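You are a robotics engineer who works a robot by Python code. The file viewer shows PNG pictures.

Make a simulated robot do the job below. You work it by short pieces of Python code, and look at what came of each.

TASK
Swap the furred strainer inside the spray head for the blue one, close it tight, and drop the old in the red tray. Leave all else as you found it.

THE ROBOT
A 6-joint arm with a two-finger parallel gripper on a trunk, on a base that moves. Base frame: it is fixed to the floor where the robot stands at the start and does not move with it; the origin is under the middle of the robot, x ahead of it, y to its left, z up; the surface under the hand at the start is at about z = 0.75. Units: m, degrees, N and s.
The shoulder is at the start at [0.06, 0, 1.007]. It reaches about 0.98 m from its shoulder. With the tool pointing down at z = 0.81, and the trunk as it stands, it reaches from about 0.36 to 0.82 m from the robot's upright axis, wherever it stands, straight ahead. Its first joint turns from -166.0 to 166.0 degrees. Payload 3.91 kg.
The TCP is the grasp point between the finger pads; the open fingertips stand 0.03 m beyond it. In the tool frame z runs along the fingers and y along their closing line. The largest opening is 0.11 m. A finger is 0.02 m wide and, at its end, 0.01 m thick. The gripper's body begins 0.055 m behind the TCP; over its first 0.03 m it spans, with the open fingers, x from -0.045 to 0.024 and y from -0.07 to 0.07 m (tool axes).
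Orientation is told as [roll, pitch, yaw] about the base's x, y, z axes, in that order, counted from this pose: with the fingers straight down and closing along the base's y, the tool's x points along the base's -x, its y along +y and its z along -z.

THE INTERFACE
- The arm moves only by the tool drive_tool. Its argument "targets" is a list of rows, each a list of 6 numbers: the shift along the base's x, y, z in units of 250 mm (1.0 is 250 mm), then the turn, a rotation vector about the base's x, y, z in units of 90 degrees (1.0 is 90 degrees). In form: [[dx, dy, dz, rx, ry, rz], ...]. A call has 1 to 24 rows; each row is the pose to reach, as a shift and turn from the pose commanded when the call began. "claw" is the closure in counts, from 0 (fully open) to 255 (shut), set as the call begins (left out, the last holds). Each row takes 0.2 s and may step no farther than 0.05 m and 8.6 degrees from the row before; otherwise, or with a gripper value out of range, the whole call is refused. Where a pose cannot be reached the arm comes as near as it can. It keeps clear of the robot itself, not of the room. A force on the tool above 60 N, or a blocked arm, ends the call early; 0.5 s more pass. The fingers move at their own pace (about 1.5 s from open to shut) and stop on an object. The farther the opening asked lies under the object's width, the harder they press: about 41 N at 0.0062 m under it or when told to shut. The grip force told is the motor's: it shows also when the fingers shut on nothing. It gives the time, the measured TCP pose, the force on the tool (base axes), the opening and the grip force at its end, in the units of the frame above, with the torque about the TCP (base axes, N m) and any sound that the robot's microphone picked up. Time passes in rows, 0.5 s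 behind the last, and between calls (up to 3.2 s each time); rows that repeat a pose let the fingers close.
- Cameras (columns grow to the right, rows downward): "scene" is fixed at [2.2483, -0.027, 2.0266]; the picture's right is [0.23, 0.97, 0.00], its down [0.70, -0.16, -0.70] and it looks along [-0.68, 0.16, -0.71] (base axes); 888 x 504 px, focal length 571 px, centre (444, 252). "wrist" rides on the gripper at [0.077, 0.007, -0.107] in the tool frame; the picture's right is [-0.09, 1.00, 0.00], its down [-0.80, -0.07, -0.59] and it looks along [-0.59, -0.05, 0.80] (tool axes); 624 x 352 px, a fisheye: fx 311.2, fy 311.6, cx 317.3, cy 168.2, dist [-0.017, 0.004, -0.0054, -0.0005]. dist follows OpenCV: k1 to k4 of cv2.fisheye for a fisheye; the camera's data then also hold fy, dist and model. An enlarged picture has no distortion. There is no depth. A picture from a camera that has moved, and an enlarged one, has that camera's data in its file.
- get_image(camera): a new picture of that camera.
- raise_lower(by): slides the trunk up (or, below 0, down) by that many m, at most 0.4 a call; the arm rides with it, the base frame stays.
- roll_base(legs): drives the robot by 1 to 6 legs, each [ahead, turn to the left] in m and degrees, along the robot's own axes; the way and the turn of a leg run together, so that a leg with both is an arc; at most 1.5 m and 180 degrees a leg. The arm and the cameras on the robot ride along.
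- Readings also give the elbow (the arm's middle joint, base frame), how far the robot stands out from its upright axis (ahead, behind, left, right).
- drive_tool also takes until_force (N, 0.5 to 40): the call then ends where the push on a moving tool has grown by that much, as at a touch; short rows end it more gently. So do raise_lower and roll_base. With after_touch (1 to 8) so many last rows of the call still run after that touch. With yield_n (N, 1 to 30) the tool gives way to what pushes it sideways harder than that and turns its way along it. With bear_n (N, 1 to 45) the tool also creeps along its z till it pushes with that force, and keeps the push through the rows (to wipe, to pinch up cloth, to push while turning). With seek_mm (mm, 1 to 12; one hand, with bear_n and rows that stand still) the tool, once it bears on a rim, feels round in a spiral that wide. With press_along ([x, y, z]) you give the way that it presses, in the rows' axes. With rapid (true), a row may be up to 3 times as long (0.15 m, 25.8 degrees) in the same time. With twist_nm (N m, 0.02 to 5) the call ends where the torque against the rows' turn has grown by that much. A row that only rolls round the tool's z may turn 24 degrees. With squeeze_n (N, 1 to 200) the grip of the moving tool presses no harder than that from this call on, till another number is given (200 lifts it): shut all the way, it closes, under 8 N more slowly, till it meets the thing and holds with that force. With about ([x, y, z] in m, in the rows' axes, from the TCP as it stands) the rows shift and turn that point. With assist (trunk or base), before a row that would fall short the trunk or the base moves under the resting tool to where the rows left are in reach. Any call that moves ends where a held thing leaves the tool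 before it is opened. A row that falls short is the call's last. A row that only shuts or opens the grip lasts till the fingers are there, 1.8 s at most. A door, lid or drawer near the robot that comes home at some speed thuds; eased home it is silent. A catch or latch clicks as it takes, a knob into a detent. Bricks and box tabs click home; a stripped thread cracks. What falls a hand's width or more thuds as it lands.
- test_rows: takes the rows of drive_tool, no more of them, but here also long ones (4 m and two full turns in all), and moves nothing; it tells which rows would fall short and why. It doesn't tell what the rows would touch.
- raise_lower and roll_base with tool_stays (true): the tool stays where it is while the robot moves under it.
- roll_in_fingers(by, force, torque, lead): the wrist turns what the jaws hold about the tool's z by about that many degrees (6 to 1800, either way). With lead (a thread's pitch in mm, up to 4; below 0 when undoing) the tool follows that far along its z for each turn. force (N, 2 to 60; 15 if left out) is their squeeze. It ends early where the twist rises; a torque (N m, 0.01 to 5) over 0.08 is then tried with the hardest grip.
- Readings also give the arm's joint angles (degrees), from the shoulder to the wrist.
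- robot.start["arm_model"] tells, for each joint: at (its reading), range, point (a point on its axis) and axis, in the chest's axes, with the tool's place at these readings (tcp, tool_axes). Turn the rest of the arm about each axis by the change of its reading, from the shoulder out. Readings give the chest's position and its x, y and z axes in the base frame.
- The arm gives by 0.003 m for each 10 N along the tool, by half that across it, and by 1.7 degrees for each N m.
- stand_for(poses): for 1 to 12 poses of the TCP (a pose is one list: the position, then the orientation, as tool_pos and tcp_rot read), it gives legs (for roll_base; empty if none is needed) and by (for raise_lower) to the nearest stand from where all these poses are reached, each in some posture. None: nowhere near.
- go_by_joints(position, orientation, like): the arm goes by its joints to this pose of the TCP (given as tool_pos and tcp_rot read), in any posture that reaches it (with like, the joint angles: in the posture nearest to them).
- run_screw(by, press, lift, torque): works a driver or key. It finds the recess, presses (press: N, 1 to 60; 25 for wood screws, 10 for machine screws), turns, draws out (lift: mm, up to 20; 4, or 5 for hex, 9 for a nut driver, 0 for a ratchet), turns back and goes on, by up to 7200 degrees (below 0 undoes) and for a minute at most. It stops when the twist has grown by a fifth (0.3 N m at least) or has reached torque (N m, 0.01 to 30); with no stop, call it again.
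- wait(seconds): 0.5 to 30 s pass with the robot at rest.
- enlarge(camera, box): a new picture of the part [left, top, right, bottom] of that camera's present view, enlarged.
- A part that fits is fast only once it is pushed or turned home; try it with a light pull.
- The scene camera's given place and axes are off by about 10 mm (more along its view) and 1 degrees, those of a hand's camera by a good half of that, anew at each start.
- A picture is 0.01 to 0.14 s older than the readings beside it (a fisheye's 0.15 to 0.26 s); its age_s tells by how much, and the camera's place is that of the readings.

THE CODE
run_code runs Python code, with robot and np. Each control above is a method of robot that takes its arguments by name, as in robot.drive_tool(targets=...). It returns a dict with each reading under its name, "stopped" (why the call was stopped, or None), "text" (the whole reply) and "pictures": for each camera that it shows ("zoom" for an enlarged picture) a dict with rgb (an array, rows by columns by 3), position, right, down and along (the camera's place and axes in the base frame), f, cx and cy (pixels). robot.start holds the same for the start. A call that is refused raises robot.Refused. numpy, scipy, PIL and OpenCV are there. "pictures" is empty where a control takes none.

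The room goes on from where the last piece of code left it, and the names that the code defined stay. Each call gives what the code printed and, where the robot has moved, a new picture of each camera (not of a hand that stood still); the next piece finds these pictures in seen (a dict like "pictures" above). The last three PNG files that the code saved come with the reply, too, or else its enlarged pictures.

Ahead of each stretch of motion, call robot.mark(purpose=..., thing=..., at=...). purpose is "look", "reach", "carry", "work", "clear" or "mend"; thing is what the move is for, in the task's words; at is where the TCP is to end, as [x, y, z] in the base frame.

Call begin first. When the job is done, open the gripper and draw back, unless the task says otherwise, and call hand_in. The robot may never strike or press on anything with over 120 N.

Request:
begin()

```text
The code runs in /workdir/runs/start0.
t: 0.0
tool_pos: [0.3501, 0.251, 1.0941]
tcp_rot: [0.1, 0.0, 0.0]
force: [0.5, 0.0, 0.4]
wrist_torque: [0.01, -0.02, 0.0]
opening: 0.1099
grasp_force: 0.0
joint angles: [-40.9, -1.6, 0.0, 114.4, 0.0, 67.2, 40.9]
elbow: [0.0815, 0.0136, 1.4106]
trunk travel left (down, up): [-0.432, 0.178]
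robot x, y, heading: [0.0003, -0.0023, -0.1]
stands out: [0.404, 0.26, 0.32, 0.263]
chest position: [-0.0005, 0.0007, 1.006]
chest axes: [[1.0, 0.0, 0.0], [0.0, 1.0, 0.0], [0.0, 0.0, 1.0]]
at 0 s; pictures: scene, wrist
```

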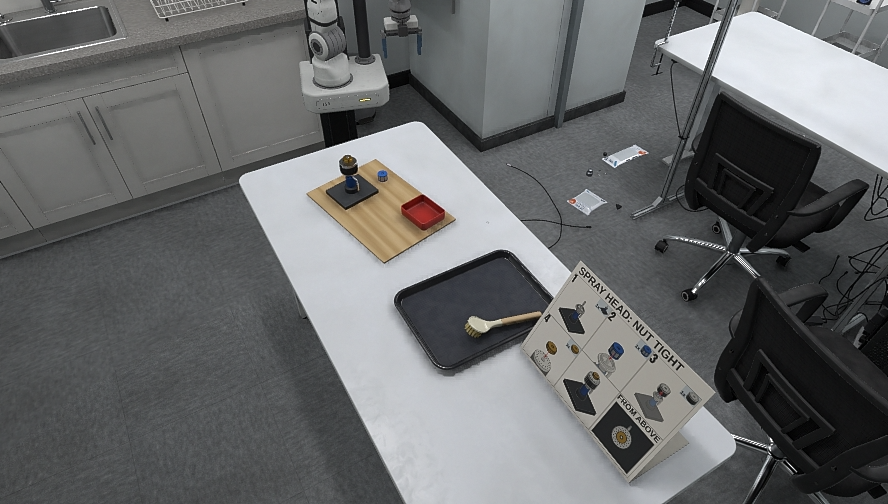

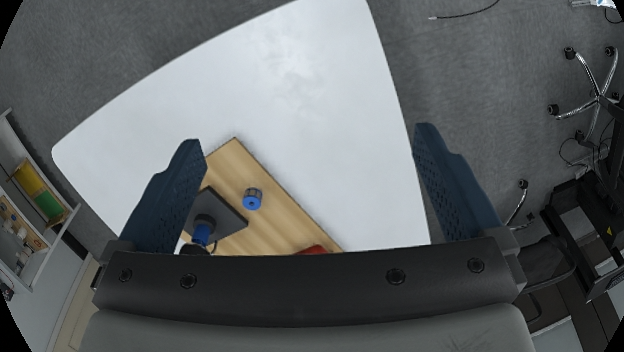

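```python
from PIL import Image
def save(p,name):
    Image.fromarray(p['rgb']).save(name)
def zoom(cam,box,name):
    r=robot.enlarge(camera=cam,box=box)
    p=r['pictures']['zoom']; save(p,name); return p
z1=zoom('scene',[510,250,730,490],'card.png')
z2=zoom('scene',[315,140,405,215],'head.png')
z3=zoom('wrist',[165,165,285,260],'w.png')
print({k:v for k,v in z2.items() if k!='rgb'}, z2['rgb'].shape)
print(robot.start.keys()); print(robot.start['arm_model'])
```

```text
{'position': array([ 2.2483, -0.027 ,  2.0266]), 'right': array([0.2254, 0.9743, 0.    ]), 'down': array([ 0.6958, -0.161 , -0.7   ]), 'along': array([-0.682 ,  0.1578, -0.7141]), 'f': 3834.9, 'cx': 1008.5, 'cy': 752.6, 'age_s': 0.1} (504, 888, 3)
dict_keys(['stopped', 'text', 't', 'tool_pos', 'tcp_rot', 'force', 'wrist_torque', 'opening', 'grasp_force', 'joint angles', 'elbow', 'trunk travel left (down, up)', 'robot x, y, heading', 'stands out', 'chest position', 'chest axes', 'pictures', 'arm_model'])
{'at': [-40.9, -1.62, 0.0, 114.41, 0.0, 67.22, 40.9], 'range': [[-164.0, 164.0], [-84.0, 118.0], [0.0, 0.0], [2.0, 147.0], [-164.0, 164.0], [-115.0, 115.0], [-172.0, 172.0]], 'point': [[0.06, 0.0, -0.1598], [0.06, 0.0, 0.0002], [0.0574, -0.0023, 0.1201], [0.08, 0.0173, 0.4011], [0.1735, 0.0983, 0.3901], [0.3489, 0.2502, 0.2926], [0.3489, 0.2502, 0.2226]], 'axis': [[0.0, 0.0, -1.0], [-0.6548, 0.7558, 0.0], [0.0, 0.0, 0.0], [-0.6548, 0.7558, 0.0], [0.6968, 0.6037, -0.3873], [-0.6548, 0.7558, 0.0], [0.0, 0.0, -1.0]], 'slides': [False, False, False, False, False, False, False], 'tcp': [0.3489, 0.2502, 0.0876], 'tool_axes': [[-1.0, -0.0001, 0.0], [-0.0001, 1.0, 0.0], [0.0, 0.0, -1.0]]}
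at 0 s; pictures: card.png, head.png, w.png
```

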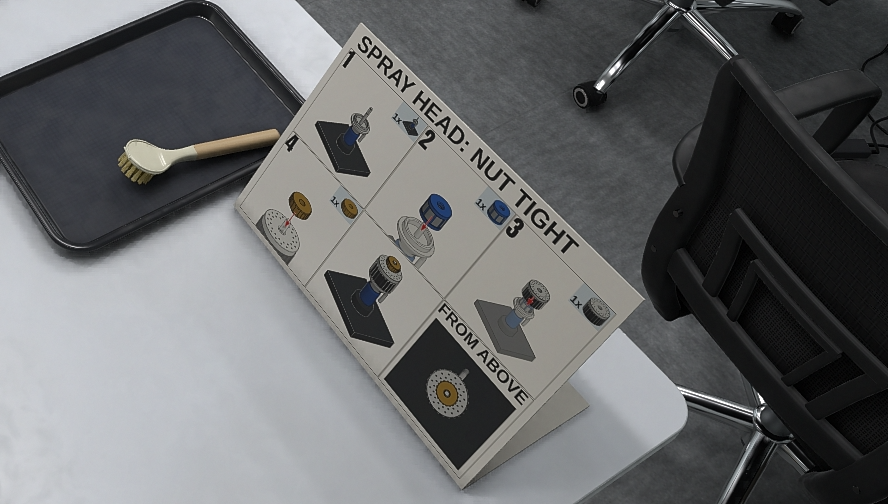

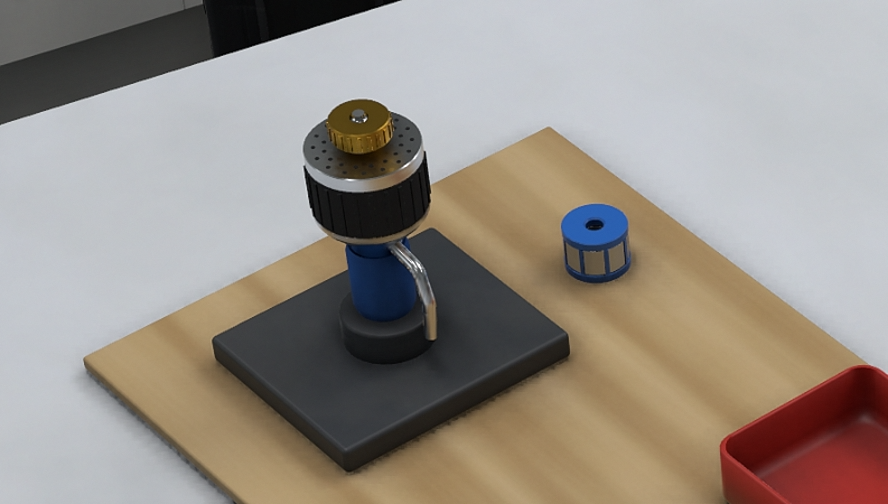

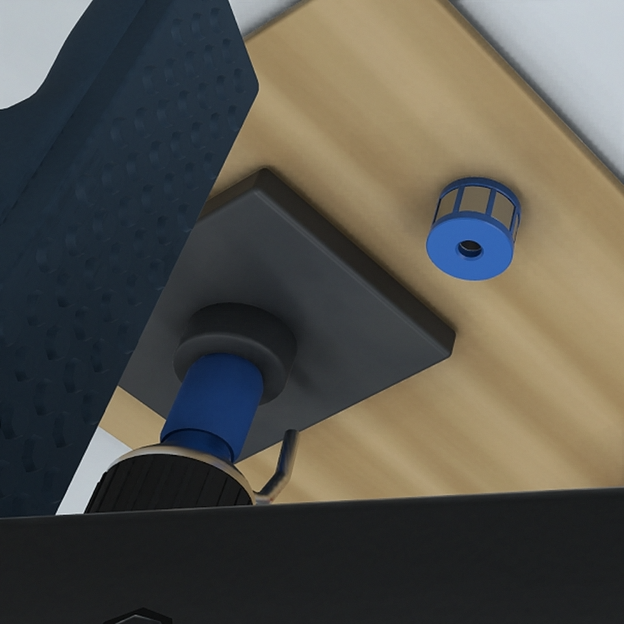

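```python
zoom('scene',[545,285,625,345],'c1.png')
zoom('scene',[525,325,645,415],'c2.png')
zoom('scene',[590,330,710,430],'c3.png')
```

```text
at 0 s; pictures: c1.png, c2.png, c3.png
```

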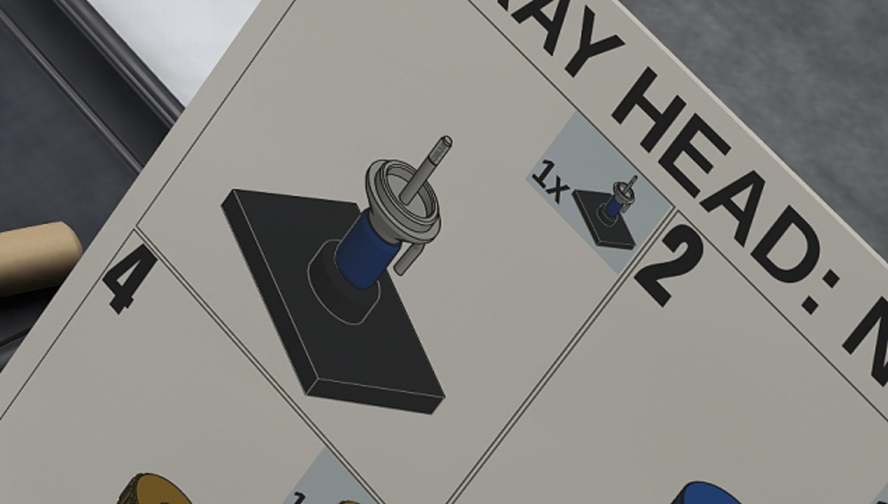

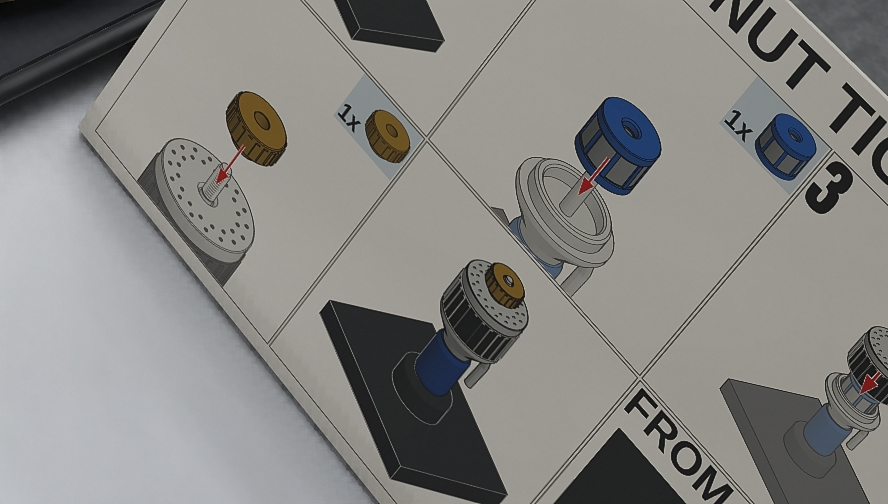

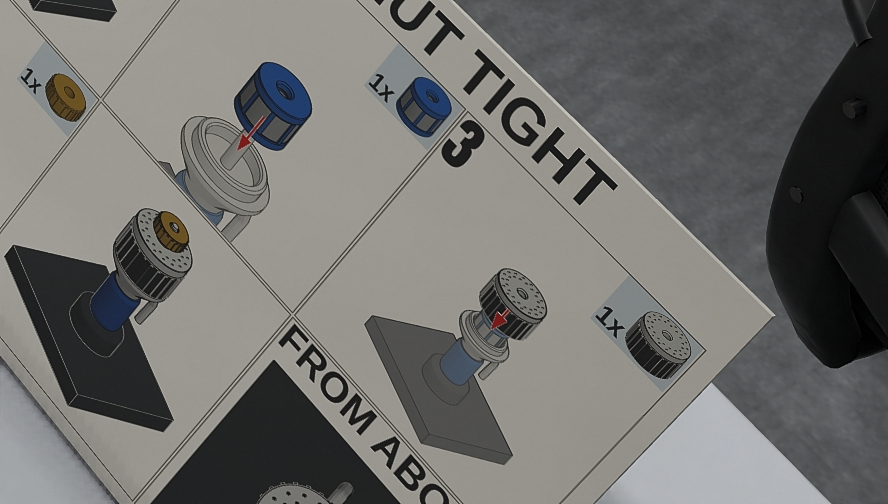

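```python
def ray(p,u,v):
    d=np.array(p['along'])+np.array(p['right'])*(u-p['cx'])/p['f']+np.array(p['down'])*(v-p['cy'])/p.get('fy',p['f'])
    return np.array(p['position'],float),d/np.linalg.norm(d)
def tri(*rs):
    A=np.zeros((3,3));b=np.zeros(3)
    for o,d in rs:
        M=np.eye(3)-np.outer(d,d);A+=M;b+=M@o
    x=np.linalg.solve(A,b)
    return x,[np.linalg.norm(np.cross(x-o,d)) for o,d in rs]
def atz(p,u,v,z):
    o,d=ray(p,u,v);return o+d*(z-o[2])/d[2]
def proj(p,X):
    d=np.array(X)-p['position'];z=d@p['along']
    return np.array([p['cx']+p['f']*(d@p['right'])/z,p['cy']+p.get('fy',p['f'])*(d@p['down'])/z]).T
np.set_printoptions(precision=4,suppress=True)
print({k:v for k,v in z3.items() if k!='rgb'})
print('blue',tri(ray(z2,595,224),ray(z3,469,248)))
print('stand c1',tri(ray(z2,432,228),ray(z3,262,175)))
print('stand c2',tri(ray(z2,568,336),ray(z3,451,356)))
for z in [.75,.76,.77]:
    print(z,'board',atz(z2,549,127,z),atz(z2,84,359,z))
S=robot.start['pictures']['scene']
for n,u,v in [('b1',375,160),('b2',306,193),('b3',385,262),('b4',456,218),('tray',423,213)]:
    print(n,atz(S,u,v,.76))
for z in [.86,.87,.88,.89,.9]: print(z,atz(z2,359,115,z))
print('collar',atz(z2,384,343,.772))
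z4=zoom('scene',[380,170,470,245],'tray.png')
z5=zoom('scene',[325,148,375,198],'head.png')
```

```text
{'position': array([0.2721, 0.2575, 1.2011]), 'right': array([ 0.0881,  0.9961, -0.0007]), 'down': array([ 0.8015, -0.0705,  0.5938]), 'along': array([ 0.5915, -0.0529, -0.8046]), 'f': 1385.6, 'cx': 768.1, 'cy': 88.4, 'age_s': 0.182}
blue (array([0.6416, 0.1139, 0.7927]), [np.float64(0.00934279250785226), np.float64(0.009342792507852278)])
stand c1 (array([0.6074, 0.0338, 0.7792]), [np.float64(0.007246334694416184), np.float64(0.007246334694416163)])
stand c2 (array([0.7147, 0.0879, 0.781 ]), [np.float64(0.00940017554184838), np.float64(0.009400175541848367)])
0.75 board [0.498  0.1163 0.75  ] [ 0.6427 -0.1474  0.75  ]
0.76 board [0.5117 0.1151 0.76  ] [ 0.6553 -0.1464  0.76  ]
0.77 board [0.5254 0.114  0.77  ] [ 0.6679 -0.1455  0.77  ]
b1 [0.5179 0.1119 0.76  ]
b2 [ 0.6527 -0.1477  0.76  ]
b3 [1.0397 0.0676 0.76  ]
b4 [0.8945 0.3269 0.76  ]
tray [0.8456 0.2257 0.76  ]
0.86 [0.6169 0.0112 0.86  ]
0.87 [0.6309 0.0108 0.87  ]
0.88 [0.6449 0.0105 0.88  ]
0.89 [0.6589 0.0102 0.89  ]
0.9 [0.6728 0.0099 0.9   ]
collar [0.6921 0.0051 0.772 ]
at 0 s; pictures: tray.png, head.png
```

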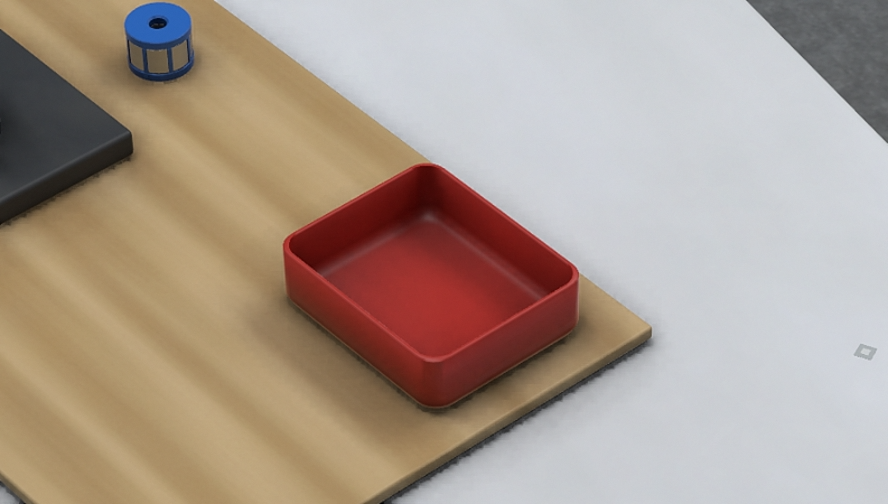

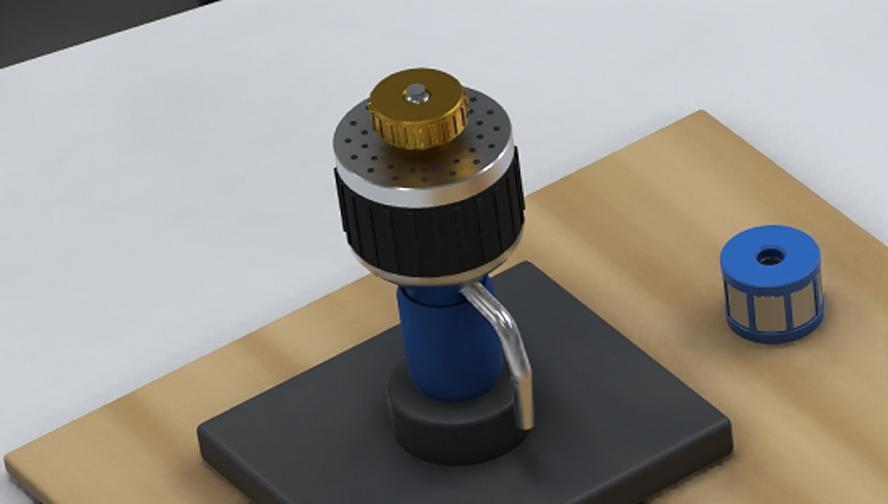

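```python
from scipy.spatial.transform import Rotation as Rot
import cv2
R0=np.diag([-1.,1,-1])
def Rof(rpy): return Rot.from_euler('xyz',rpy,degrees=True)
last=robot.start
cmd_p=np.array(last['tool_pos'],float); cmd_R=Rof([0,0,0])
def show(r):
    print({k:r.get(k) for k in ['t','stopped','tool_pos','tcp_rot','force','wrist_torque','opening','grasp_force','joint angles']})
    ex=[l for l in r['text'].split('\n') if l.split(':')[0] not in ('t','tool_pos','tcp_rot','force','wrist_torque','opening','grasp_force','joint angles','elbow','trunk travel left (down, up)','robot x, y, heading','stands out','chest position','chest axes')]
    if ex: print('  >>',' | '.join(ex))
def sync(r):
    global last,cmd_p,cmd_R
    last=r; cmd_p=np.array(r['tool_pos'],float); cmd_R=Rof(r['tcp_rot'])
def rows_to(p,rpy=None,step=0.04,astep=7.5,via=None,nmin=2):
    p=np.array(p,float)
    rv=((Rof(rpy) if rpy is not None else cmd_R)*cmd_R.inv()).as_rotvec(degrees=True)
    pts=np.array([cmd_p]+([np.array(v,float) for v in via] if via else [])+[p])
    L=np.r_[0,np.cumsum(np.linalg.norm(np.diff(pts,axis=0),axis=1))]
    n=int(max(nmin,np.ceil(1.35*max(L[-1]/step,np.linalg.norm(rv)/astep))))
    n=min(n,24)
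    t=np.arange(1,n+1)/n; s=0.35*t+0.65*(3*t*t-2*t**3)
    P=np.array([np.interp(s*L[-1],L,pts[:,k]) for k in range(3)]).T
    return [list((P[i]-cmd_p)/0.25)+list(rv*s[i]/90) for i in range(n)]
def move(p,rpy=None,step=0.04,astep=7.5,via=None,nmin=2,quiet=False,**kw):
    global last,cmd_p,cmd_R
    rows=rows_to(p,rpy,step,astep,via,nmin)
    r=robot.drive_tool(targets=[[float(a) for a in x] for x in rows],**kw)
    last=r
    if r['stopped']: sync(r)
    else:
        cmd_p=np.array(p,float)
        if rpy is not None: cmd_R=Rof(rpy)
    if not quiet: show(r)
    return r
def claw_for(w): return int(round(255*(1-w/0.11)))
views={}
def snap(name,box=None):
    w=robot.get_image(camera='wrist')['pictures']['wrist']
    views[name]={'w':w,'pos':np.array(last['tool_pos']),'rot':np.array(last['tcp_rot']),'open':last['opening']}
    if box is not None:
        views[name]['z']=zoom('wrist',box,name+'.png')
    return views[name]
snap('v0'); views['v0']['z']=z3
print({k:v for k,v in views['v0']['w'].items() if k!='rgb'})
robot.mark(purpose='reach',thing='nut of the spray head',at=[0.68,0.02,0.93])
r=move([0.62,0.05,1.02],[0,0,0],claw=claw_for(0.06))
snap('v1',[200,110,400,310])
```

```text
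{'position': array([0.2721, 0.2575, 1.2011]), 'right': array([ 0.0881,  0.9961, -0.0007]), 'down': array([ 0.8015, -0.0705,  0.5938]), 'along': array([ 0.5915, -0.0529, -0.8046]), 'f': 311.2, 'cx': 317.3, 'cy': 168.2, 'fy': 311.6, 'dist': array([-0.017 ,  0.004 , -0.0054, -0.0005]), 'model': 'fisheye', 'age_s': 0.182}
{'t': 2.9, 'stopped': None, 'tool_pos': [0.6187, 0.0479, 1.0193], 'tcp_rot': [0.1, 0.1, 0.0], 'force': [-0.5, 0.3, -0.3], 'wrist_torque': [-0.03, -0.03, 0.02], 'opening': 0.0594, 'grasp_force': 0.1, 'joint angles': [-4.9, 26.2, 0.0, 89.3, 0.0, 64.6, 4.9]}
  >> joints allow a turn about the tool's z of: [160.0, -170.0]
at 3 s; pictures: scene, wrist, v1.png
```

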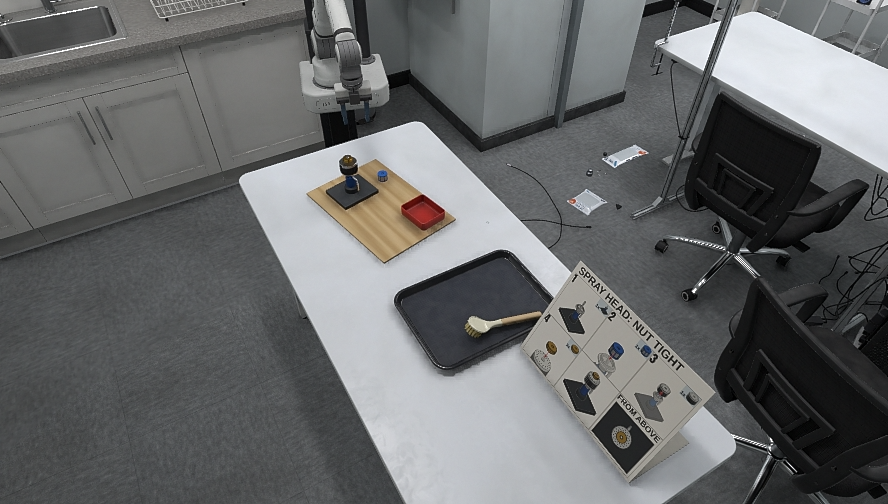

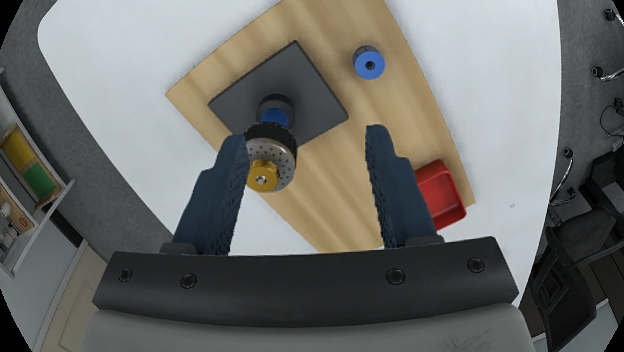

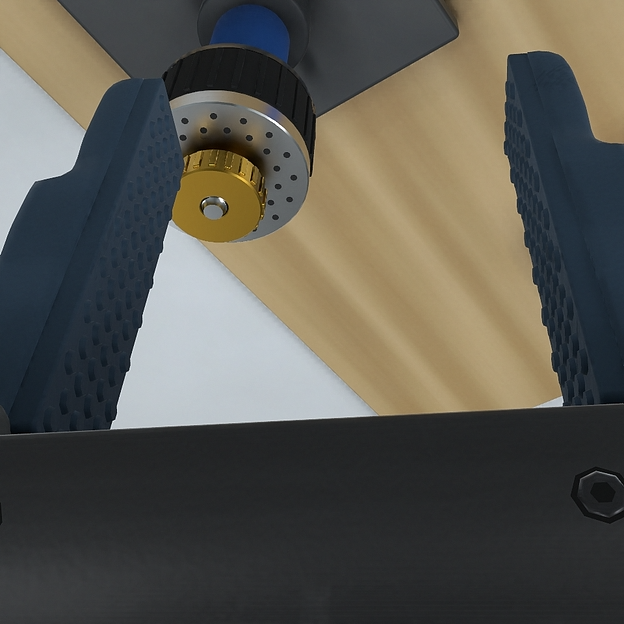

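```python
a=zoom('wrist',[155,20,395,200],'a.png'); views['v1']['a']=a
b=zoom('wrist',[225,115,315,205],'b.png'); views['v1']['b']=b
c=zoom('wrist',[338,33,398,93],'c.png'); views['v1']['c']=c
for p in (a,b,c): print({k:v for k,v in p.items() if k!='rgb'})
```

```text
{'position': array([0.5409, 0.0558, 1.1269]), 'right': array([ 0.0885,  0.9961, -0.0013]), 'down': array([ 0.8016, -0.0704,  0.5937]), 'along': array([ 0.5914, -0.0536, -0.8046]), 'f': 681.7, 'cx': 434.1, 'cy': 471.3, 'age_s': 0.18}
{'position': array([0.5409, 0.0558, 1.1269]), 'right': array([ 0.0885,  0.9961, -0.0013]), 'down': array([ 0.8016, -0.0704,  0.5937]), 'along': array([ 0.5914, -0.0536, -0.8046]), 'f': 2069.1, 'cx': 639.6, 'cy': 369.6, 'age_s': 0.18}
{'position': array([0.5409, 0.0558, 1.1269]), 'right': array([ 0.0885,  0.9961, -0.0013]), 'down': array([ 0.8016, -0.0704,  0.5937]), 'along': array([ 0.5914, -0.0536, -0.8046]), 'f': 2327.8, 'cx': -99.5, 'cy': 1154.7, 'age_s': 0.18}
at 3 s; pictures: a.png, b.png, c.png
```

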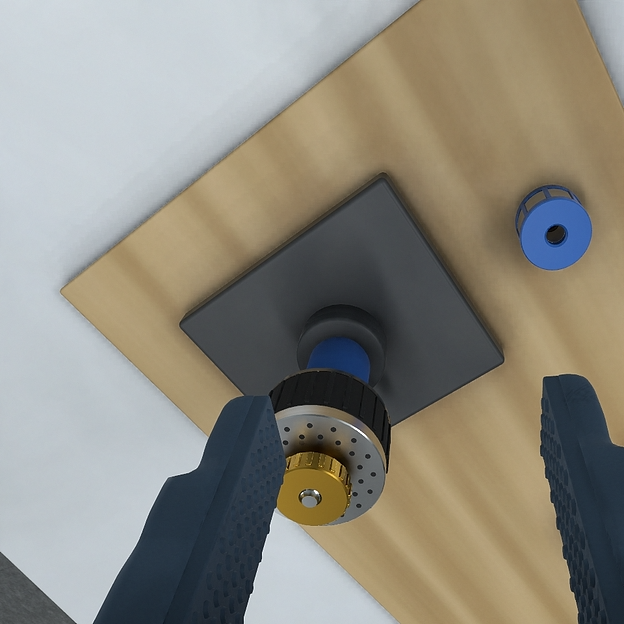

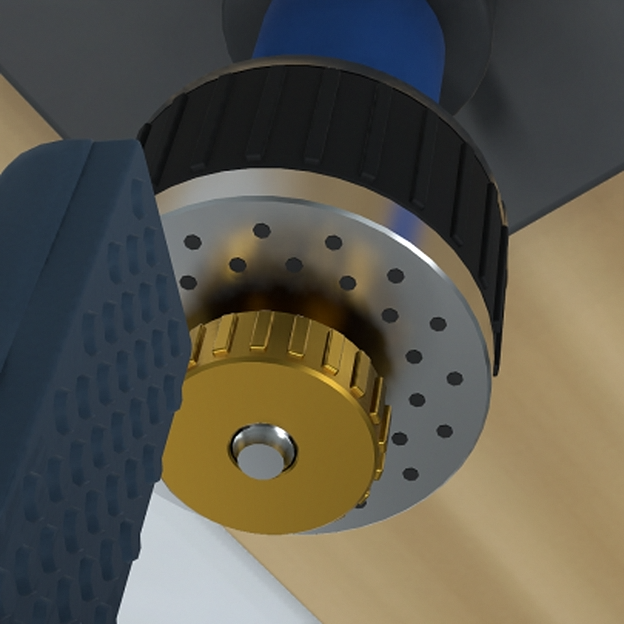

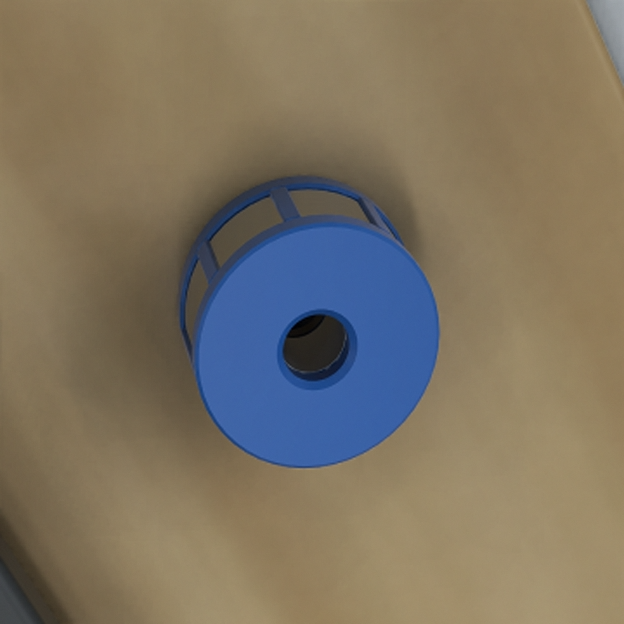

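```python
print('blue',tri(ray(c,317,349),ray(z3,469.5,248)))
print('c1',tri(ray(a,384,176),ray(z3,262,177)))
print('c2',tri(ray(a,503,361),ray(z3,451,356)))
for z in [.77,.775,.78]:
    A=atz(a,503,361,z);B=atz(a,180,324,z);C=atz(a,384,176,z)
    print(z,(A+B)/2,np.linalg.norm(A-C),np.linalg.norm(B-C))
for z in [.89,.9,.91,.92]:
    print(z,atz(b,260,461,z), np.linalg.norm(atz(b,270,362,z-.003)-atz(b,266,534,z-.003)))
print('stud',tri(ray(b,260,461),ray(z5,416,89)))
# fingertips
v=views['v1']['z']; T=views['v1']['pos']
for s in (-1,1):
    for dx in (-.01,0,.01):
        print(s,dx,proj(v,T+np.array([dx,s*0.0297,-0.03])))
f1=zoom('wrist',[205,115,285,195],'f1.png')
f2=zoom('wrist',[340,110,420,190],'f2.png')
f3=zoom('scene',[320,75,390,125],'f3.png')
```

```text
blue (array([0.6499, 0.1038, 0.7859]), [np.float64(0.003062583274800328), np.float64(0.003062583274800374)])
c1 (array([0.6197, 0.021 , 0.7672]), [np.float64(0.002753345173808966), np.float64(0.002753345173809168)])
c2 (array([0.7226, 0.077 , 0.7754]), [np.float64(0.0023289593394912452), np.float64(0.002328959339491305)])
0.77 [ 0.7079 -0.011   0.77  ] 0.1201843021763595 0.14159360717411965
0.775 [ 0.7055 -0.0101  0.775 ] 0.11850057701277923 0.13960994778529756
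0.78 [ 0.7032 -0.0092  0.78  ] 0.11681685184919893 0.13762628839647545
0.89 [ 0.7268 -0.0171  0.89  ] 0.03290213788837846
0.9 [ 0.7189 -0.014   0.9   ] 0.03153064402058445
0.91 [ 0.7111 -0.0109  0.91  ] 0.03015915015279055
0.92 [ 0.7032 -0.0079  0.92  ] 0.028787656284996428
stud (array([0.7007, 0.0013, 0.9234]), [np.float64(0.00787833890398683), np.float64(0.007878338903986795)])
-1 -0.01 [194.5118  34.8989]
-1 0 [205.8566  83.4768]
-1 0.01 [216.3864 128.565 ]
1 -0.01 [530.6166   7.9247]
1 0 [529.4153  58.5224]
1 0.01 [528.302  105.4136]
at 3 s; pictures: f1.png, f2.png, f3.png
```

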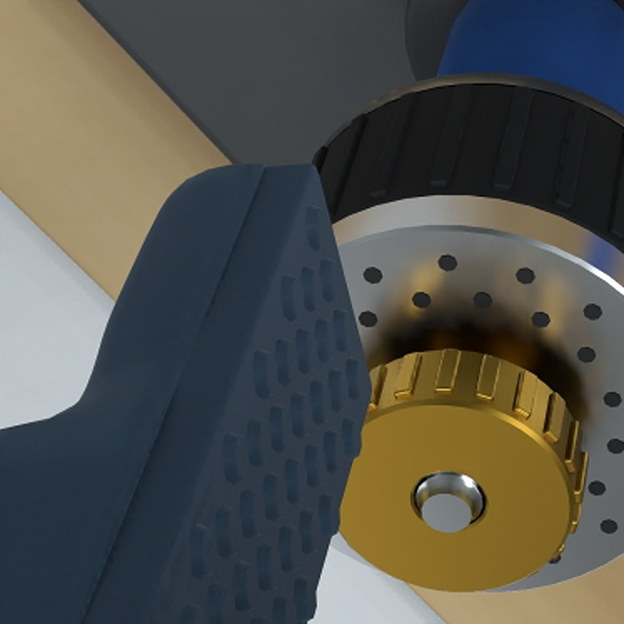

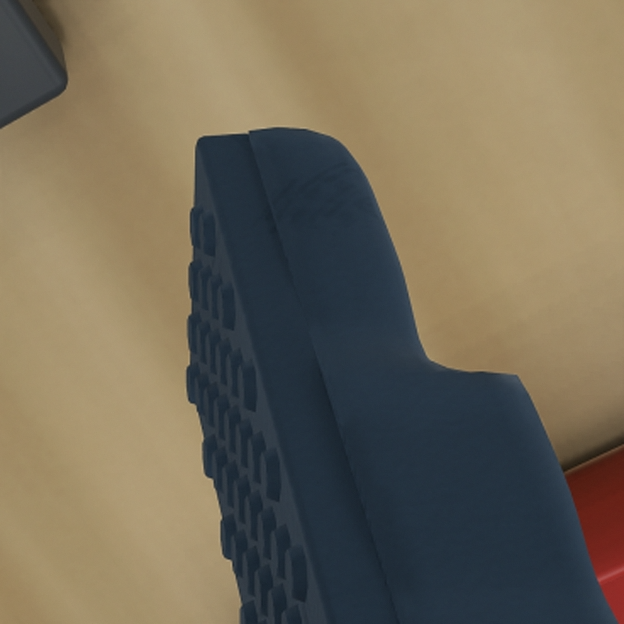

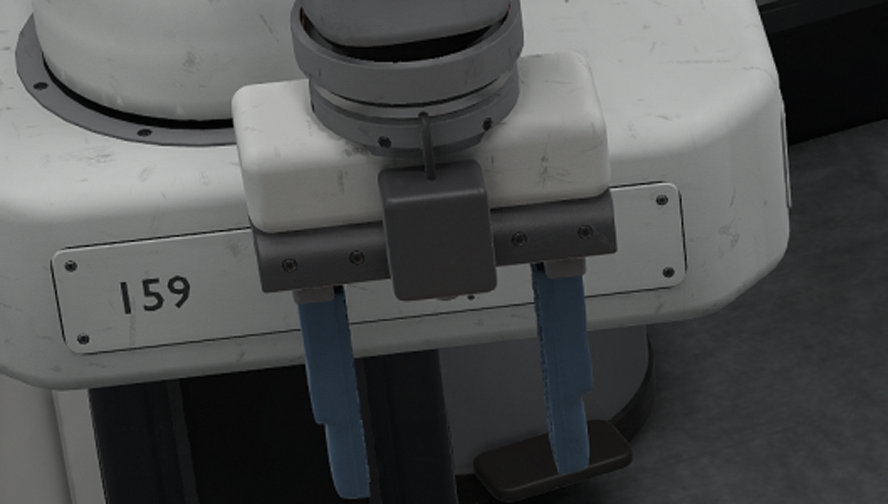

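```python
views['v1']['cmd']=cmd_p.copy(); views['v1']['f1']=f1; views['v1']['f2']=f2; views['v1']['s']=f3
robot.mark(purpose='reach',thing='nut of the spray head',at=[0.704,-0.005,0.935])
r=move([0.704,-0.005,0.972],[0,0,-90])
snap('v2',[225,60,405,240]); views['v2']['cmd']=cmd_p.copy()
views['v2']['s']=zoom('scene',[315,120,385,180],'s.png')
```

```text
{'t': 6.7, 'stopped': None, 'tool_pos': [0.7044, -0.0061, 0.972], 'tcp_rot': [-0.1, -0.1, -89.9], 'force': [0.2, -0.4, 0.2], 'wrist_torque': [0.0, 0.01, -0.03], 'opening': 0.0594, 'grasp_force': 0.1, 'joint angles': [0.5, 40.5, 0.0, 72.4, 0.0, 67.2, 89.3]}
  >> joints allow a turn about the tool's z of: [80.0, -260.0]
at 7 s; pictures: scene, wrist, v2.png, s.png
```

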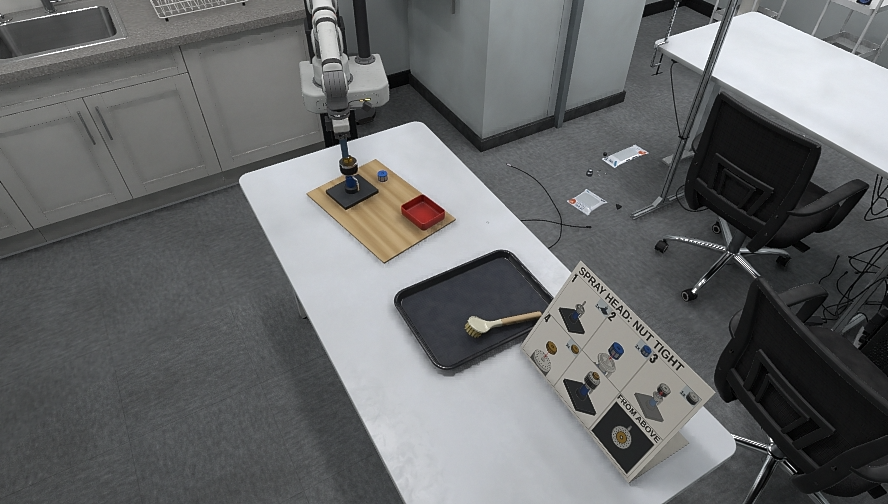

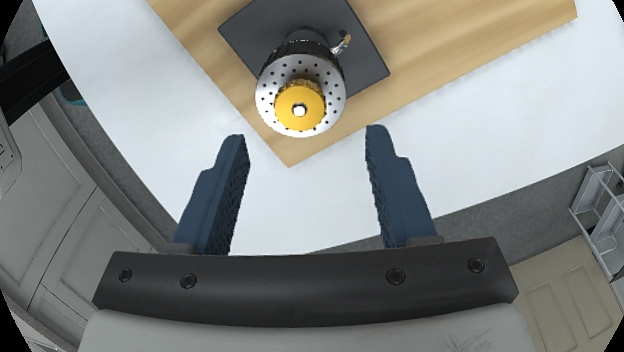

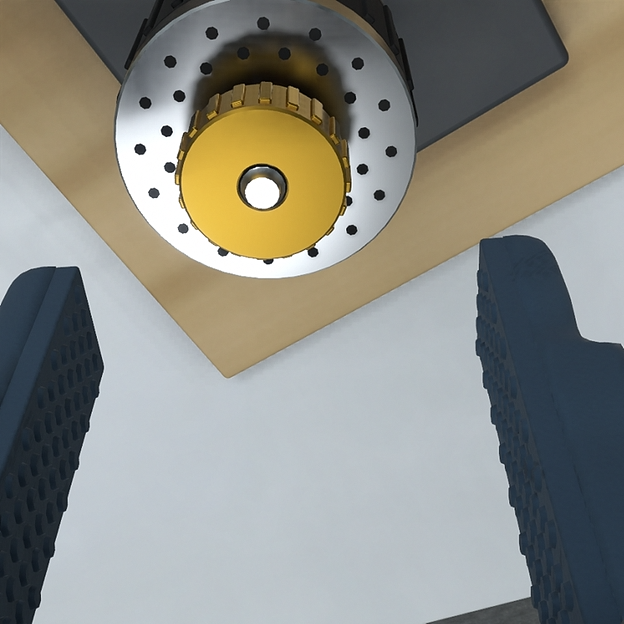

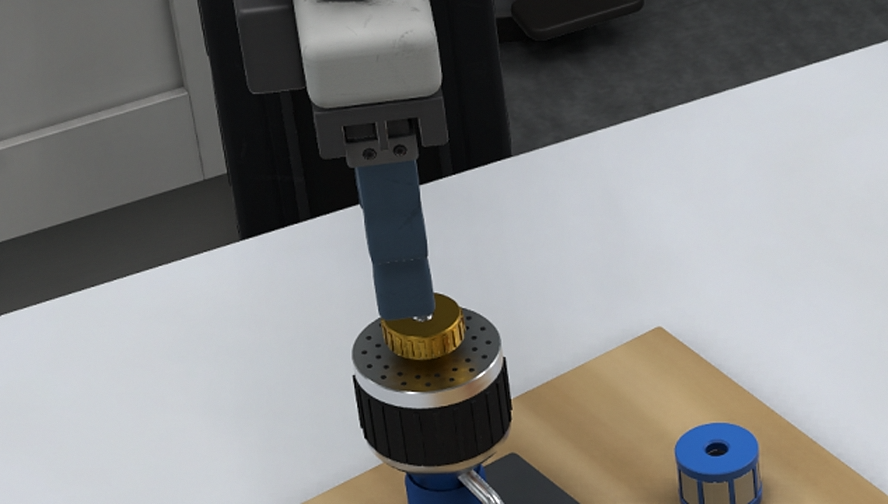

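```python
views['v2']['a']=zoom('wrist',[205,0,405,200],'a.png')
views['v2']['b']=zoom('wrist',[250,45,350,145],'b.png')
views['v2']['c']=zoom('wrist',[230,90,390,250],'c.png')
```

```text
at 7 s; pictures: a.png, b.png, c.png
```

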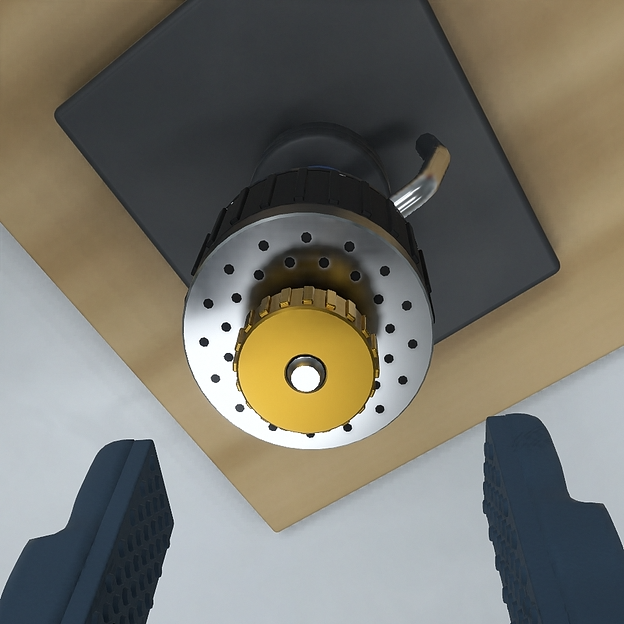

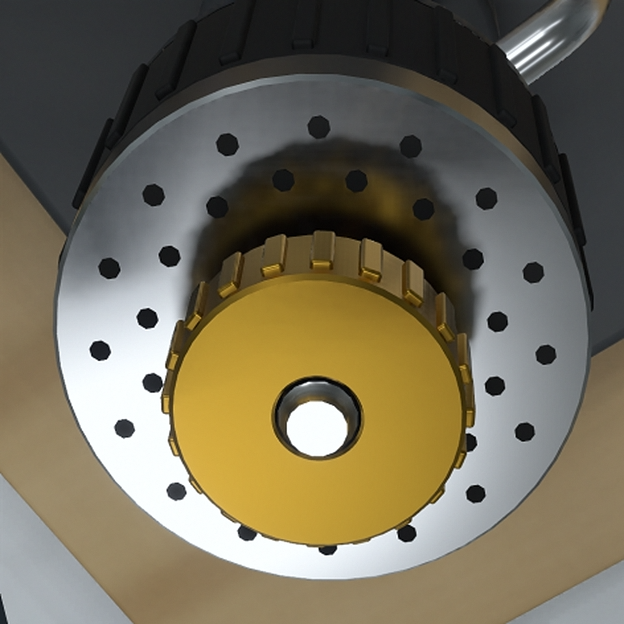

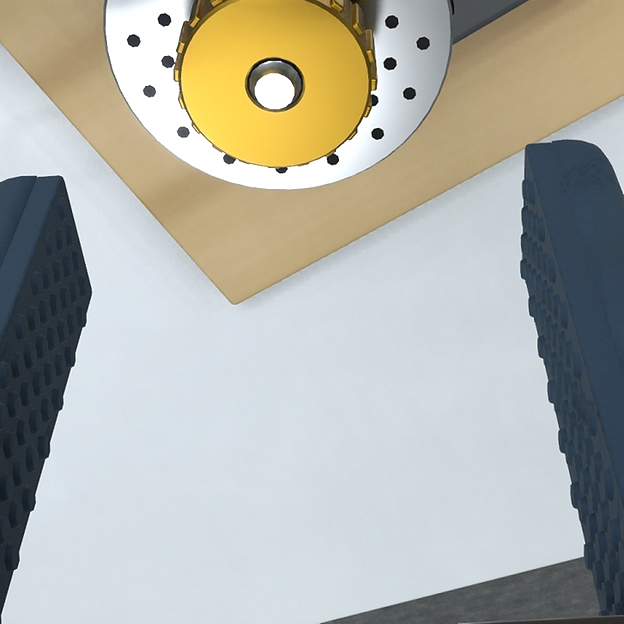

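```python
from scipy.optimize import least_squares
# nominal camera in the tool frame
def toolR(rpy): return Rof(rpy).as_matrix()@R0
Rc_l=[];pc_l=[]
for k in ['v0','v1','v2']:
    w=views[k]['w'];Rt=toolR(views[k]['rot'])
    Rc_l.append(Rt.T@np.array([w['right'],w['down'],w['along']]).T); pc_l.append(Rt.T@(w['position']-views[k]['pos']))
print(np.array(pc_l))
Rc0=Rot.from_matrix(np.array(Rc_l)).mean().as_matrix(); pc0=np.mean(pc_l,0)
def nrm(p,u,v): return np.array([(u-p['cx'])/p['f'],(v-p['cy'])/p['f']])
def viewpose(k):
    w=views[k]['w'];Rw=np.array([w['right'],w['down'],w['along']]).T
    Rt=Rot.from_matrix(Rw@Rc0.T).as_matrix(); return views[k]['pos'].copy(),Rt
V1=views['v1'];V2=views['v2']
obs=[] # view, name, normalized xy, sigma
def add(k,p,name,u,v,s=1.0): obs.append((k,name,nrm(p,u,v),s/p['f']))
add('v0',z3,'blue',469.5,248);add('v1',V1['c'],'blue',317,349,1.5)
add('v0',z3,'c2',451,356,3);add('v1',V1['a'],'c2',503,361,2)
add('v1',V1['a'],'c3',180,324,1.5);add('v2',V2['a'],'c3',54.5,114,2.5)
add('v1',V1['a'],'b2',60,291.5,1.5);add('v2',V2['a'],'b2',277,532.5,1.5)
add('v1',V1['b'],'stud',260.5,461,1.5);add('v2',V2['b'],'stud',316.5,428.5,1.5)
holes=[('v1',V1['b'],0,[(193,242),(262,231),(334,243),(396,276),(438,324),(455,378.5),(445,431),(411,474)]),
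('v1',V1['b'],1,[(188,283),(238,265),(294,265),(348,283),(390,316),(414,357),(417,400),(400,439)]),
('v2',V2['b'],0,[(176,491.5),(125,428),(99.5,350),(109,268),(153.5,195),(227,144.5),(318,127),(410.5,146.5),(486,198.5),(533,272),(545.5,354),(524.5,431.5),(476,494)]),
('v2',V2['b'],1,[(147,318),(169,256),(217,207),(283,180),(356,181),(423,209),(472.5,259),(497,322),(494.5,385.5)])]
fing=[(V2['c'],(63,177),1,-1),(V2['c'],(91.5,291),-1,-1),(V2['c'],(526.5,145),1,1)]
vk=['v0','v1','v2']
pts0={'blue':[.65,.104,.786],'c2':[.72,.077,.775],'c3':[.69,-.097,.775],'b2':[.67,-.15,.76]}
def unpack(x):
    d={'dp':x[0:3],'dr':x[3:6],'C':x[6:9],'r':x[9:11],'phi':x[11],'hs':x[12],'g':x[13],'w':x[14]}
    i=15;d['pose']={}
    for k in vk: d['pose'][k]=x[i:i+6];i+=6
    d['pts']={}
    for n in pts0: d['pts'][n]=x[i:i+3];i+=3
    d['pts']['stud']=d['C']+[0,0,d['hs']]
    return d
def camof(d,k):
    T,Rt=viewpose(k);e=d['pose'].get(k,np.zeros(6));T=T+e[:3];Rt=Rot.from_rotvec(e[3:]).as_matrix()@Rt
    return T+Rt@(pc0+d['dp']),Rt@Rc0@Rot.from_rotvec(d['dr']).as_matrix()
def pj(cam,X):
    q=(np.array(X)-cam[0])@cam[1];return q[...,:2]/q[...,2:]
def res(x,useholes=True,usef=True):
    d=unpack(x);R=[d['dp']/0.006,d['dr']/0.01]
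    cams={k:camof(d,k) for k in vk}
    for k in vk: R+= [d['pose'][k][:3]/0.0006,d['pose'][k][3:]/0.0015]
    for k,n,xy,s in obs: R.append((pj(cams[k],d['pts'][n])-xy)/s)
    for k,p,ring,uv in holes:
        for u,v in uv:
            o,Rm=cams[k];dd=Rm@np.r_[nrm(p,u,v),1];X=o+dd*(d['C'][2]-o[2])/dd[2]-d['C']
            rr=np.hypot(X[0],X[1]);an=np.arctan2(X[1],X[0])-d['phi']-ring*np.pi/16
            an=(an+np.pi/16)%(np.pi/8)-np.pi/16
            R.append([(rr-d['r'][ring])/0.0001,an*rr/0.0001*useholes])
    ct=(pc0+d['dp'],Rc0@Rot.from_rotvec(d['dr']).as_matrix())
    for p,uv,sx,sy in fing: R.append(usef*(pj(ct,[sx*d['w'],sy*d['g'],0.03])-nrm(p,*uv))/(2/p['f']))
    R.append([(d['w']-.01)/.0007,(d['g']-.030)/.001])
    return np.concatenate([np.ravel(a) for a in R])
x0=np.r_[np.zeros(6),.704,-.005,.9,.025,.019,0,.015,.03,.01,np.zeros(6*len(vk)),np.ravel(list(pts0.values()))]
for usef in (False,True):
    s=least_squares(res,x0,args=(False,usef),x_scale=0.001)
    best=None
    for ph in np.arange(4)*np.pi/32:
        x=s.x.copy();x[11]=ph;s2=least_squares(res,x,args=(True,usef),x_scale=0.001)
        if best is None or s2.cost<best.cost: best=s2
    D=unpack(best.x);sd=np.sqrt(np.diag(np.linalg.inv(best.jac.T@best.jac)))
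    print(usef,best.cost,len(best.fun),D,'\nsd',sd[:15])
```

```text
[[ 0.078   0.0067 -0.107 ]
 [ 0.078   0.0081 -0.1075]
 [ 0.0784  0.0061 -0.1062]]
False 801.892714879726 128 {'dp': array([-0.0901, -0.0632,  0.0001]), 'dr': array([-0.02  ,  0.1076,  0.0756]), 'C': array([ 0.6474, -0.0121,  1.0968]), 'r': array([0.0021, 0.002 ]), 'phi': np.float64(0.21444623650184236), 'hs': np.float64(0.0015239690555428572), 'g': np.float64(0.03), 'w': np.float64(0.01), 'pose': {'v0': array([ 0.,  0., -0.,  0.,  0., -0.]), 'v1': array([ 0.0007,  0.0001, -0.0078,  0.0053,  0.0021, -0.0004]), 'v2': array([-0.0007, -0.0001,  0.0078, -0.0023,  0.002 ,  0.0007])}, 'pts': {'blue': array([0.7593, 0.0921, 0.7718]), 'c2': array([0.838 , 0.0657, 0.7564]), 'c3': array([ 0.6468, -0.0189,  1.0825]), 'b2': array([ 0.647, -0.028,  1.074]), 'stud': array([ 0.6474, -0.0121,  1.0983])}} 
sd [0.0006 0.0007 0.006  0.0058 0.0044 0.0037 0.0007 0.0007 0.006  0.0001
 0.0001 0.0098 0.0001 0.001  0.0007]
True 5855.618133210475 128 {'dp': array([0.0117, 0.0007, 0.0026]), 'dr': array([-0.0302,  0.0372,  0.0198]), 'C': array([0.7009, 0.0005, 0.8989]), 'r': array([0.0242, 0.0192]), 'phi': np.float64(-0.10401215185074815), 'hs': np.float64(0.017317617865104218), 'g': np.float64(0.03136585971326362), 'w': np.float64(0.009365423426859934), 'pose': {'v0': array([-0.0003, -0.0003, -0.0002, -0.0004,  0.0009, -0.0009]), 'v1': array([ 0.0008, -0.0006, -0.0003,  0.0049,  0.0067, -0.0026]), 'v2': array([-0.0006,  0.0009,  0.0004, -0.0084,  0.0032,  0.0024])}, 'pts': {'blue': array([0.6507, 0.1201, 0.7886]), 'c2': array([0.724 , 0.0939, 0.7789]), 'c3': array([ 0.6412, -0.0123,  0.8293]), 'b2': array([ 0.6666, -0.1503,  0.7675]), 'stud': array([0.7009, 0.0005, 0.9162])}} 
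sd [0.0012 0.0005 0.0016 0.0027 0.003  0.0029 0.0006 0.0007 0.0012 0.0002
 0.0002 0.0037 0.0003 0.0004 0.0002]
at 7 s; pictures: none, as the robot has not moved
```

```python
obs=[o for o in obs if o[1]!='c3']; pts0.pop('c3'); pts0['c1']=[.62,.02,.775]
add('v1',V1['a'],'c1',383.5,178,3);add('v2',V2['a'],'c1',54.5,116,3)
x0=np.r_[np.zeros(6),.704,-.005,.9,.025,.019,0,.015,.03,.01,np.zeros(6*len(vk)),np.ravel(list(pts0.values()))]
for usef in (False,True):
    s=least_squares(res,x0,args=(False,usef),x_scale=0.001)
    best=None
    for ph in np.arange(4)*np.pi/32:
        x=s.x.copy();x[11]=ph;s2=least_squares(res,x,args=(True,usef),x_scale=0.001)
        if best is None or s2.cost<best.cost: best=s2
    D=unpack(best.x);sd=np.sqrt(np.diag(np.linalg.inv(best.jac.T@best.jac)))
    print(usef,best.cost,len(best.fun),D,'\nsd',sd[:15])
print(best.fun[:44],best.fun[-8:])
```

```text
False 5.83240751619361 128 {'dp': array([0.0044, 0.0043, 0.    ]), 'dr': array([-0.0058,  0.0126, -0.0043]), 'C': array([ 0.7003, -0.0013,  0.9019]), 'r': array([0.0237, 0.0188]), 'phi': np.float64(-0.08663070890005393), 'hs': np.float64(0.017829440765326072), 'g': np.float64(0.03), 'w': np.float64(0.01), 'pose': {'v0': array([ 0.0001,  0.0001,  0.    ,  0.0001, -0.0002,  0.0002]), 'v1': array([-0.0001, -0.0001, -0.0002,  0.    ,  0.0002, -0.0005]), 'v2': array([ 0.    ,  0.    ,  0.0002, -0.0003,  0.0001,  0.0005])}, 'pts': {'blue': array([0.6493, 0.1131, 0.7849]), 'c2': array([0.7231, 0.0868, 0.7739]), 'b2': array([ 0.6641, -0.1539,  0.767 ]), 'c1': array([0.6165, 0.0305, 0.782 ]), 'stud': array([ 0.7003, -0.0013,  0.9198])}} 
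sd [0.0022 0.0018 0.006  0.003  0.0032 0.0034 0.0014 0.0008 0.0071 0.0005
 0.0004 0.0042 0.0004 0.001  0.0007]
True 7.05523531241966 128 {'dp': array([0.0051, 0.0043, 0.0059]), 'dr': array([-0.0057,  0.0134, -0.0054]), 'C': array([ 0.7004, -0.0011,  0.8953]), 'r': array([0.0238, 0.0188]), 'phi': np.float64(0.3073639766034385), 'hs': np.float64(0.017896732397516782), 'g': np.float64(0.030191294426703482), 'w': np.float64(0.009283659720963153), 'pose': {'v0': array([ 0.    ,  0.    ,  0.    ,  0.0001, -0.    ,  0.    ]), 'v1': array([-0.0001,  0.0001, -0.0002,  0.0002,  0.0001, -0.0004]), 'v2': array([ 0.    , -0.0001,  0.0002, -0.0003,  0.0001,  0.0005])}, 'pts': {'blue': array([0.6486, 0.1135, 0.7789]), 'c2': array([0.7225, 0.0873, 0.7678]), 'b2': array([ 0.6642, -0.1543,  0.7598]), 'c1': array([0.6162, 0.0308, 0.7748]), 'stud': array([ 0.7004, -0.0011,  0.9132])}} 
sd [0.0012 0.0005 0.0017 0.0028 0.003  0.0029 0.0006 0.0007 0.0012 0.0002
 0.0002 0.0036 0.0003 0.0004 0.0002]
[ 0.8499  0.714   0.9896 -0.5683  1.3402 -0.5354  0.0569  0.0706  0.0126
  0.0529 -0.0322  0.0307 -0.1272  0.1561 -0.2788  0.118   0.0832 -0.2647
  0.0703 -0.2267  0.2662 -0.1976  0.0409  0.3494  0.1753  0.1494 -0.0935
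 -0.0796 -0.4081 -0.3822  0.3497  0.3273  0.1032 -0.0748  0.0325  0.109
  0.41    0.4688 -0.1464 -0.4209 -0.1414  0.0337 -0.0197 -0.0837] [-0.1621 -0.0564  0.1531  0.1455 -0.085  -0.1797 -1.0233  0.1913]
at 7 s; pictures: none, as the robot has not moved
```

```python
xbest=best.x.copy()
def wray(k,p,u,v):
    o,Rm=camof(D,k);d=Rm@np.r_[nrm(p,u,v),1];return o,d/np.linalg.norm(d)
def watz(k,p,u,v,z):
    o,d=wray(k,p,u,v);return o+d*(z-o[2])/d[2]
def circ_on_axis(k,p,uv,ax,z0=.9):
    f=lambda x:[np.linalg.norm(watz(k,p,u,v,x[0])[:2]-ax)-x[1] for u,v in uv]
    s=least_squares(f,[z0,.015],x_scale=.001);return s.x,s.fun
AX=D['C'][:2]
print('nut top',circ_on_axis('v2',V2['b'],[(320,280),(173,410),(462,412),(318,544)],AX))
print('nut hole',circ_on_axis('v2',V2['b'],[(318,376),(272,417),(363,417),(318,461)],AX))
print('stud top',circ_on_axis('v2',V2['b'],[(317,401),(286,428),(347,428),(317,456)],AX))
print('cover',circ_on_axis('v2',V2['b'],[(318,74),(54,330),(591,335),(322,580)],AX))
for z in [.895,.897,.899,.901]: print(z,np.linalg.norm(watz('v2',V2['b'],300,235,z)[:2]-AX))
for z in [.85,.855,.86,.865,.885]: print(z,np.linalg.norm(watz('v1',V1['b'],300,66,z)[:2]-AX),np.linalg.norm(watz('v1',V1['b'],280,168,z)[:2]-AX))
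sp=V2['s']
print(proj(sp,[.7044+.036,-.0062,.9422]),'obs 407,319')
print(proj(sp,D['pts']['stud']),'obs',proj(sp,ray(z5,416,89)[0]+2*ray(z5,416,89)[1]), sp['f'])
```

```text
nut top (array([0.911 , 0.0144]), array([-0.    , -0.0001,  0.0001, -0.    ]))
nut hole (array([0.9112, 0.0046]), array([ 0.    , -0.0001,  0.    ,  0.0001]))
stud top (array([0.9133, 0.003 ]), array([-0., -0.,  0., -0.]))
cover (array([0.8946, 0.0287]), array([ 0., -0., -0.,  0.]))
0.895 0.012908616265297665
0.897 0.013626959077768135
0.899 0.014349057081822674
0.901 0.015074370639446983
0.85 0.023248552799640245 0.007926143927460489
0.855 0.025942191278780006 0.00989241795524588
0.86 0.028664652292116816 0.012372098862339372
0.865 0.03140844178444885 0.01511457737859393
0.885 0.04251389336068524 0.027050030384221106
[385.2758 329.8822] obs 407,319
[397.2247 328.8644] obs [420.7317 308.9925] 4793.6
at 7 s; pictures: none, as the robot has not moved
```

```python
def hold(n=2,**kw):
    global last
    r=robot.drive_tool(targets=[[0]*6]*n,**kw); last=r; show(r); return r
robot.mark(purpose='reach',thing='nut of the spray head',at=[0.7,0.0003,0.929])
r=move([0.7000,0.0003,0.929],step=0.015,claw=claw_for(0.044))
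snap('v3',[245,90,365,210]); views['v3']['cmd']=cmd_p.copy()
views['v3']['s']=zoom('scene',[315,125,385,185],'s.png')
print(views['v3']['w']['position'])
```

```text
{'t': 7.9, 'stopped': None, 'tool_pos': [0.6989, 0.0001, 0.9274], 'tcp_rot': [-0.1, -0.1, -89.9], 'force': [-0.3, -0.4, -0.3], 'wrist_torque': [-0.01, -0.02, 0.01], 'opening': 0.0435, 'grasp_force': 0.0, 'joint angles': [0.0, 42.1, 0.0, 76.6, 0.0, 61.4, 89.9]}
  >> joints allow a turn about the tool's z of: [80.0, -260.0]
[0.7056 0.0785 1.0359]
at 8 s; pictures: scene, wrist, v3.png, s.png
```

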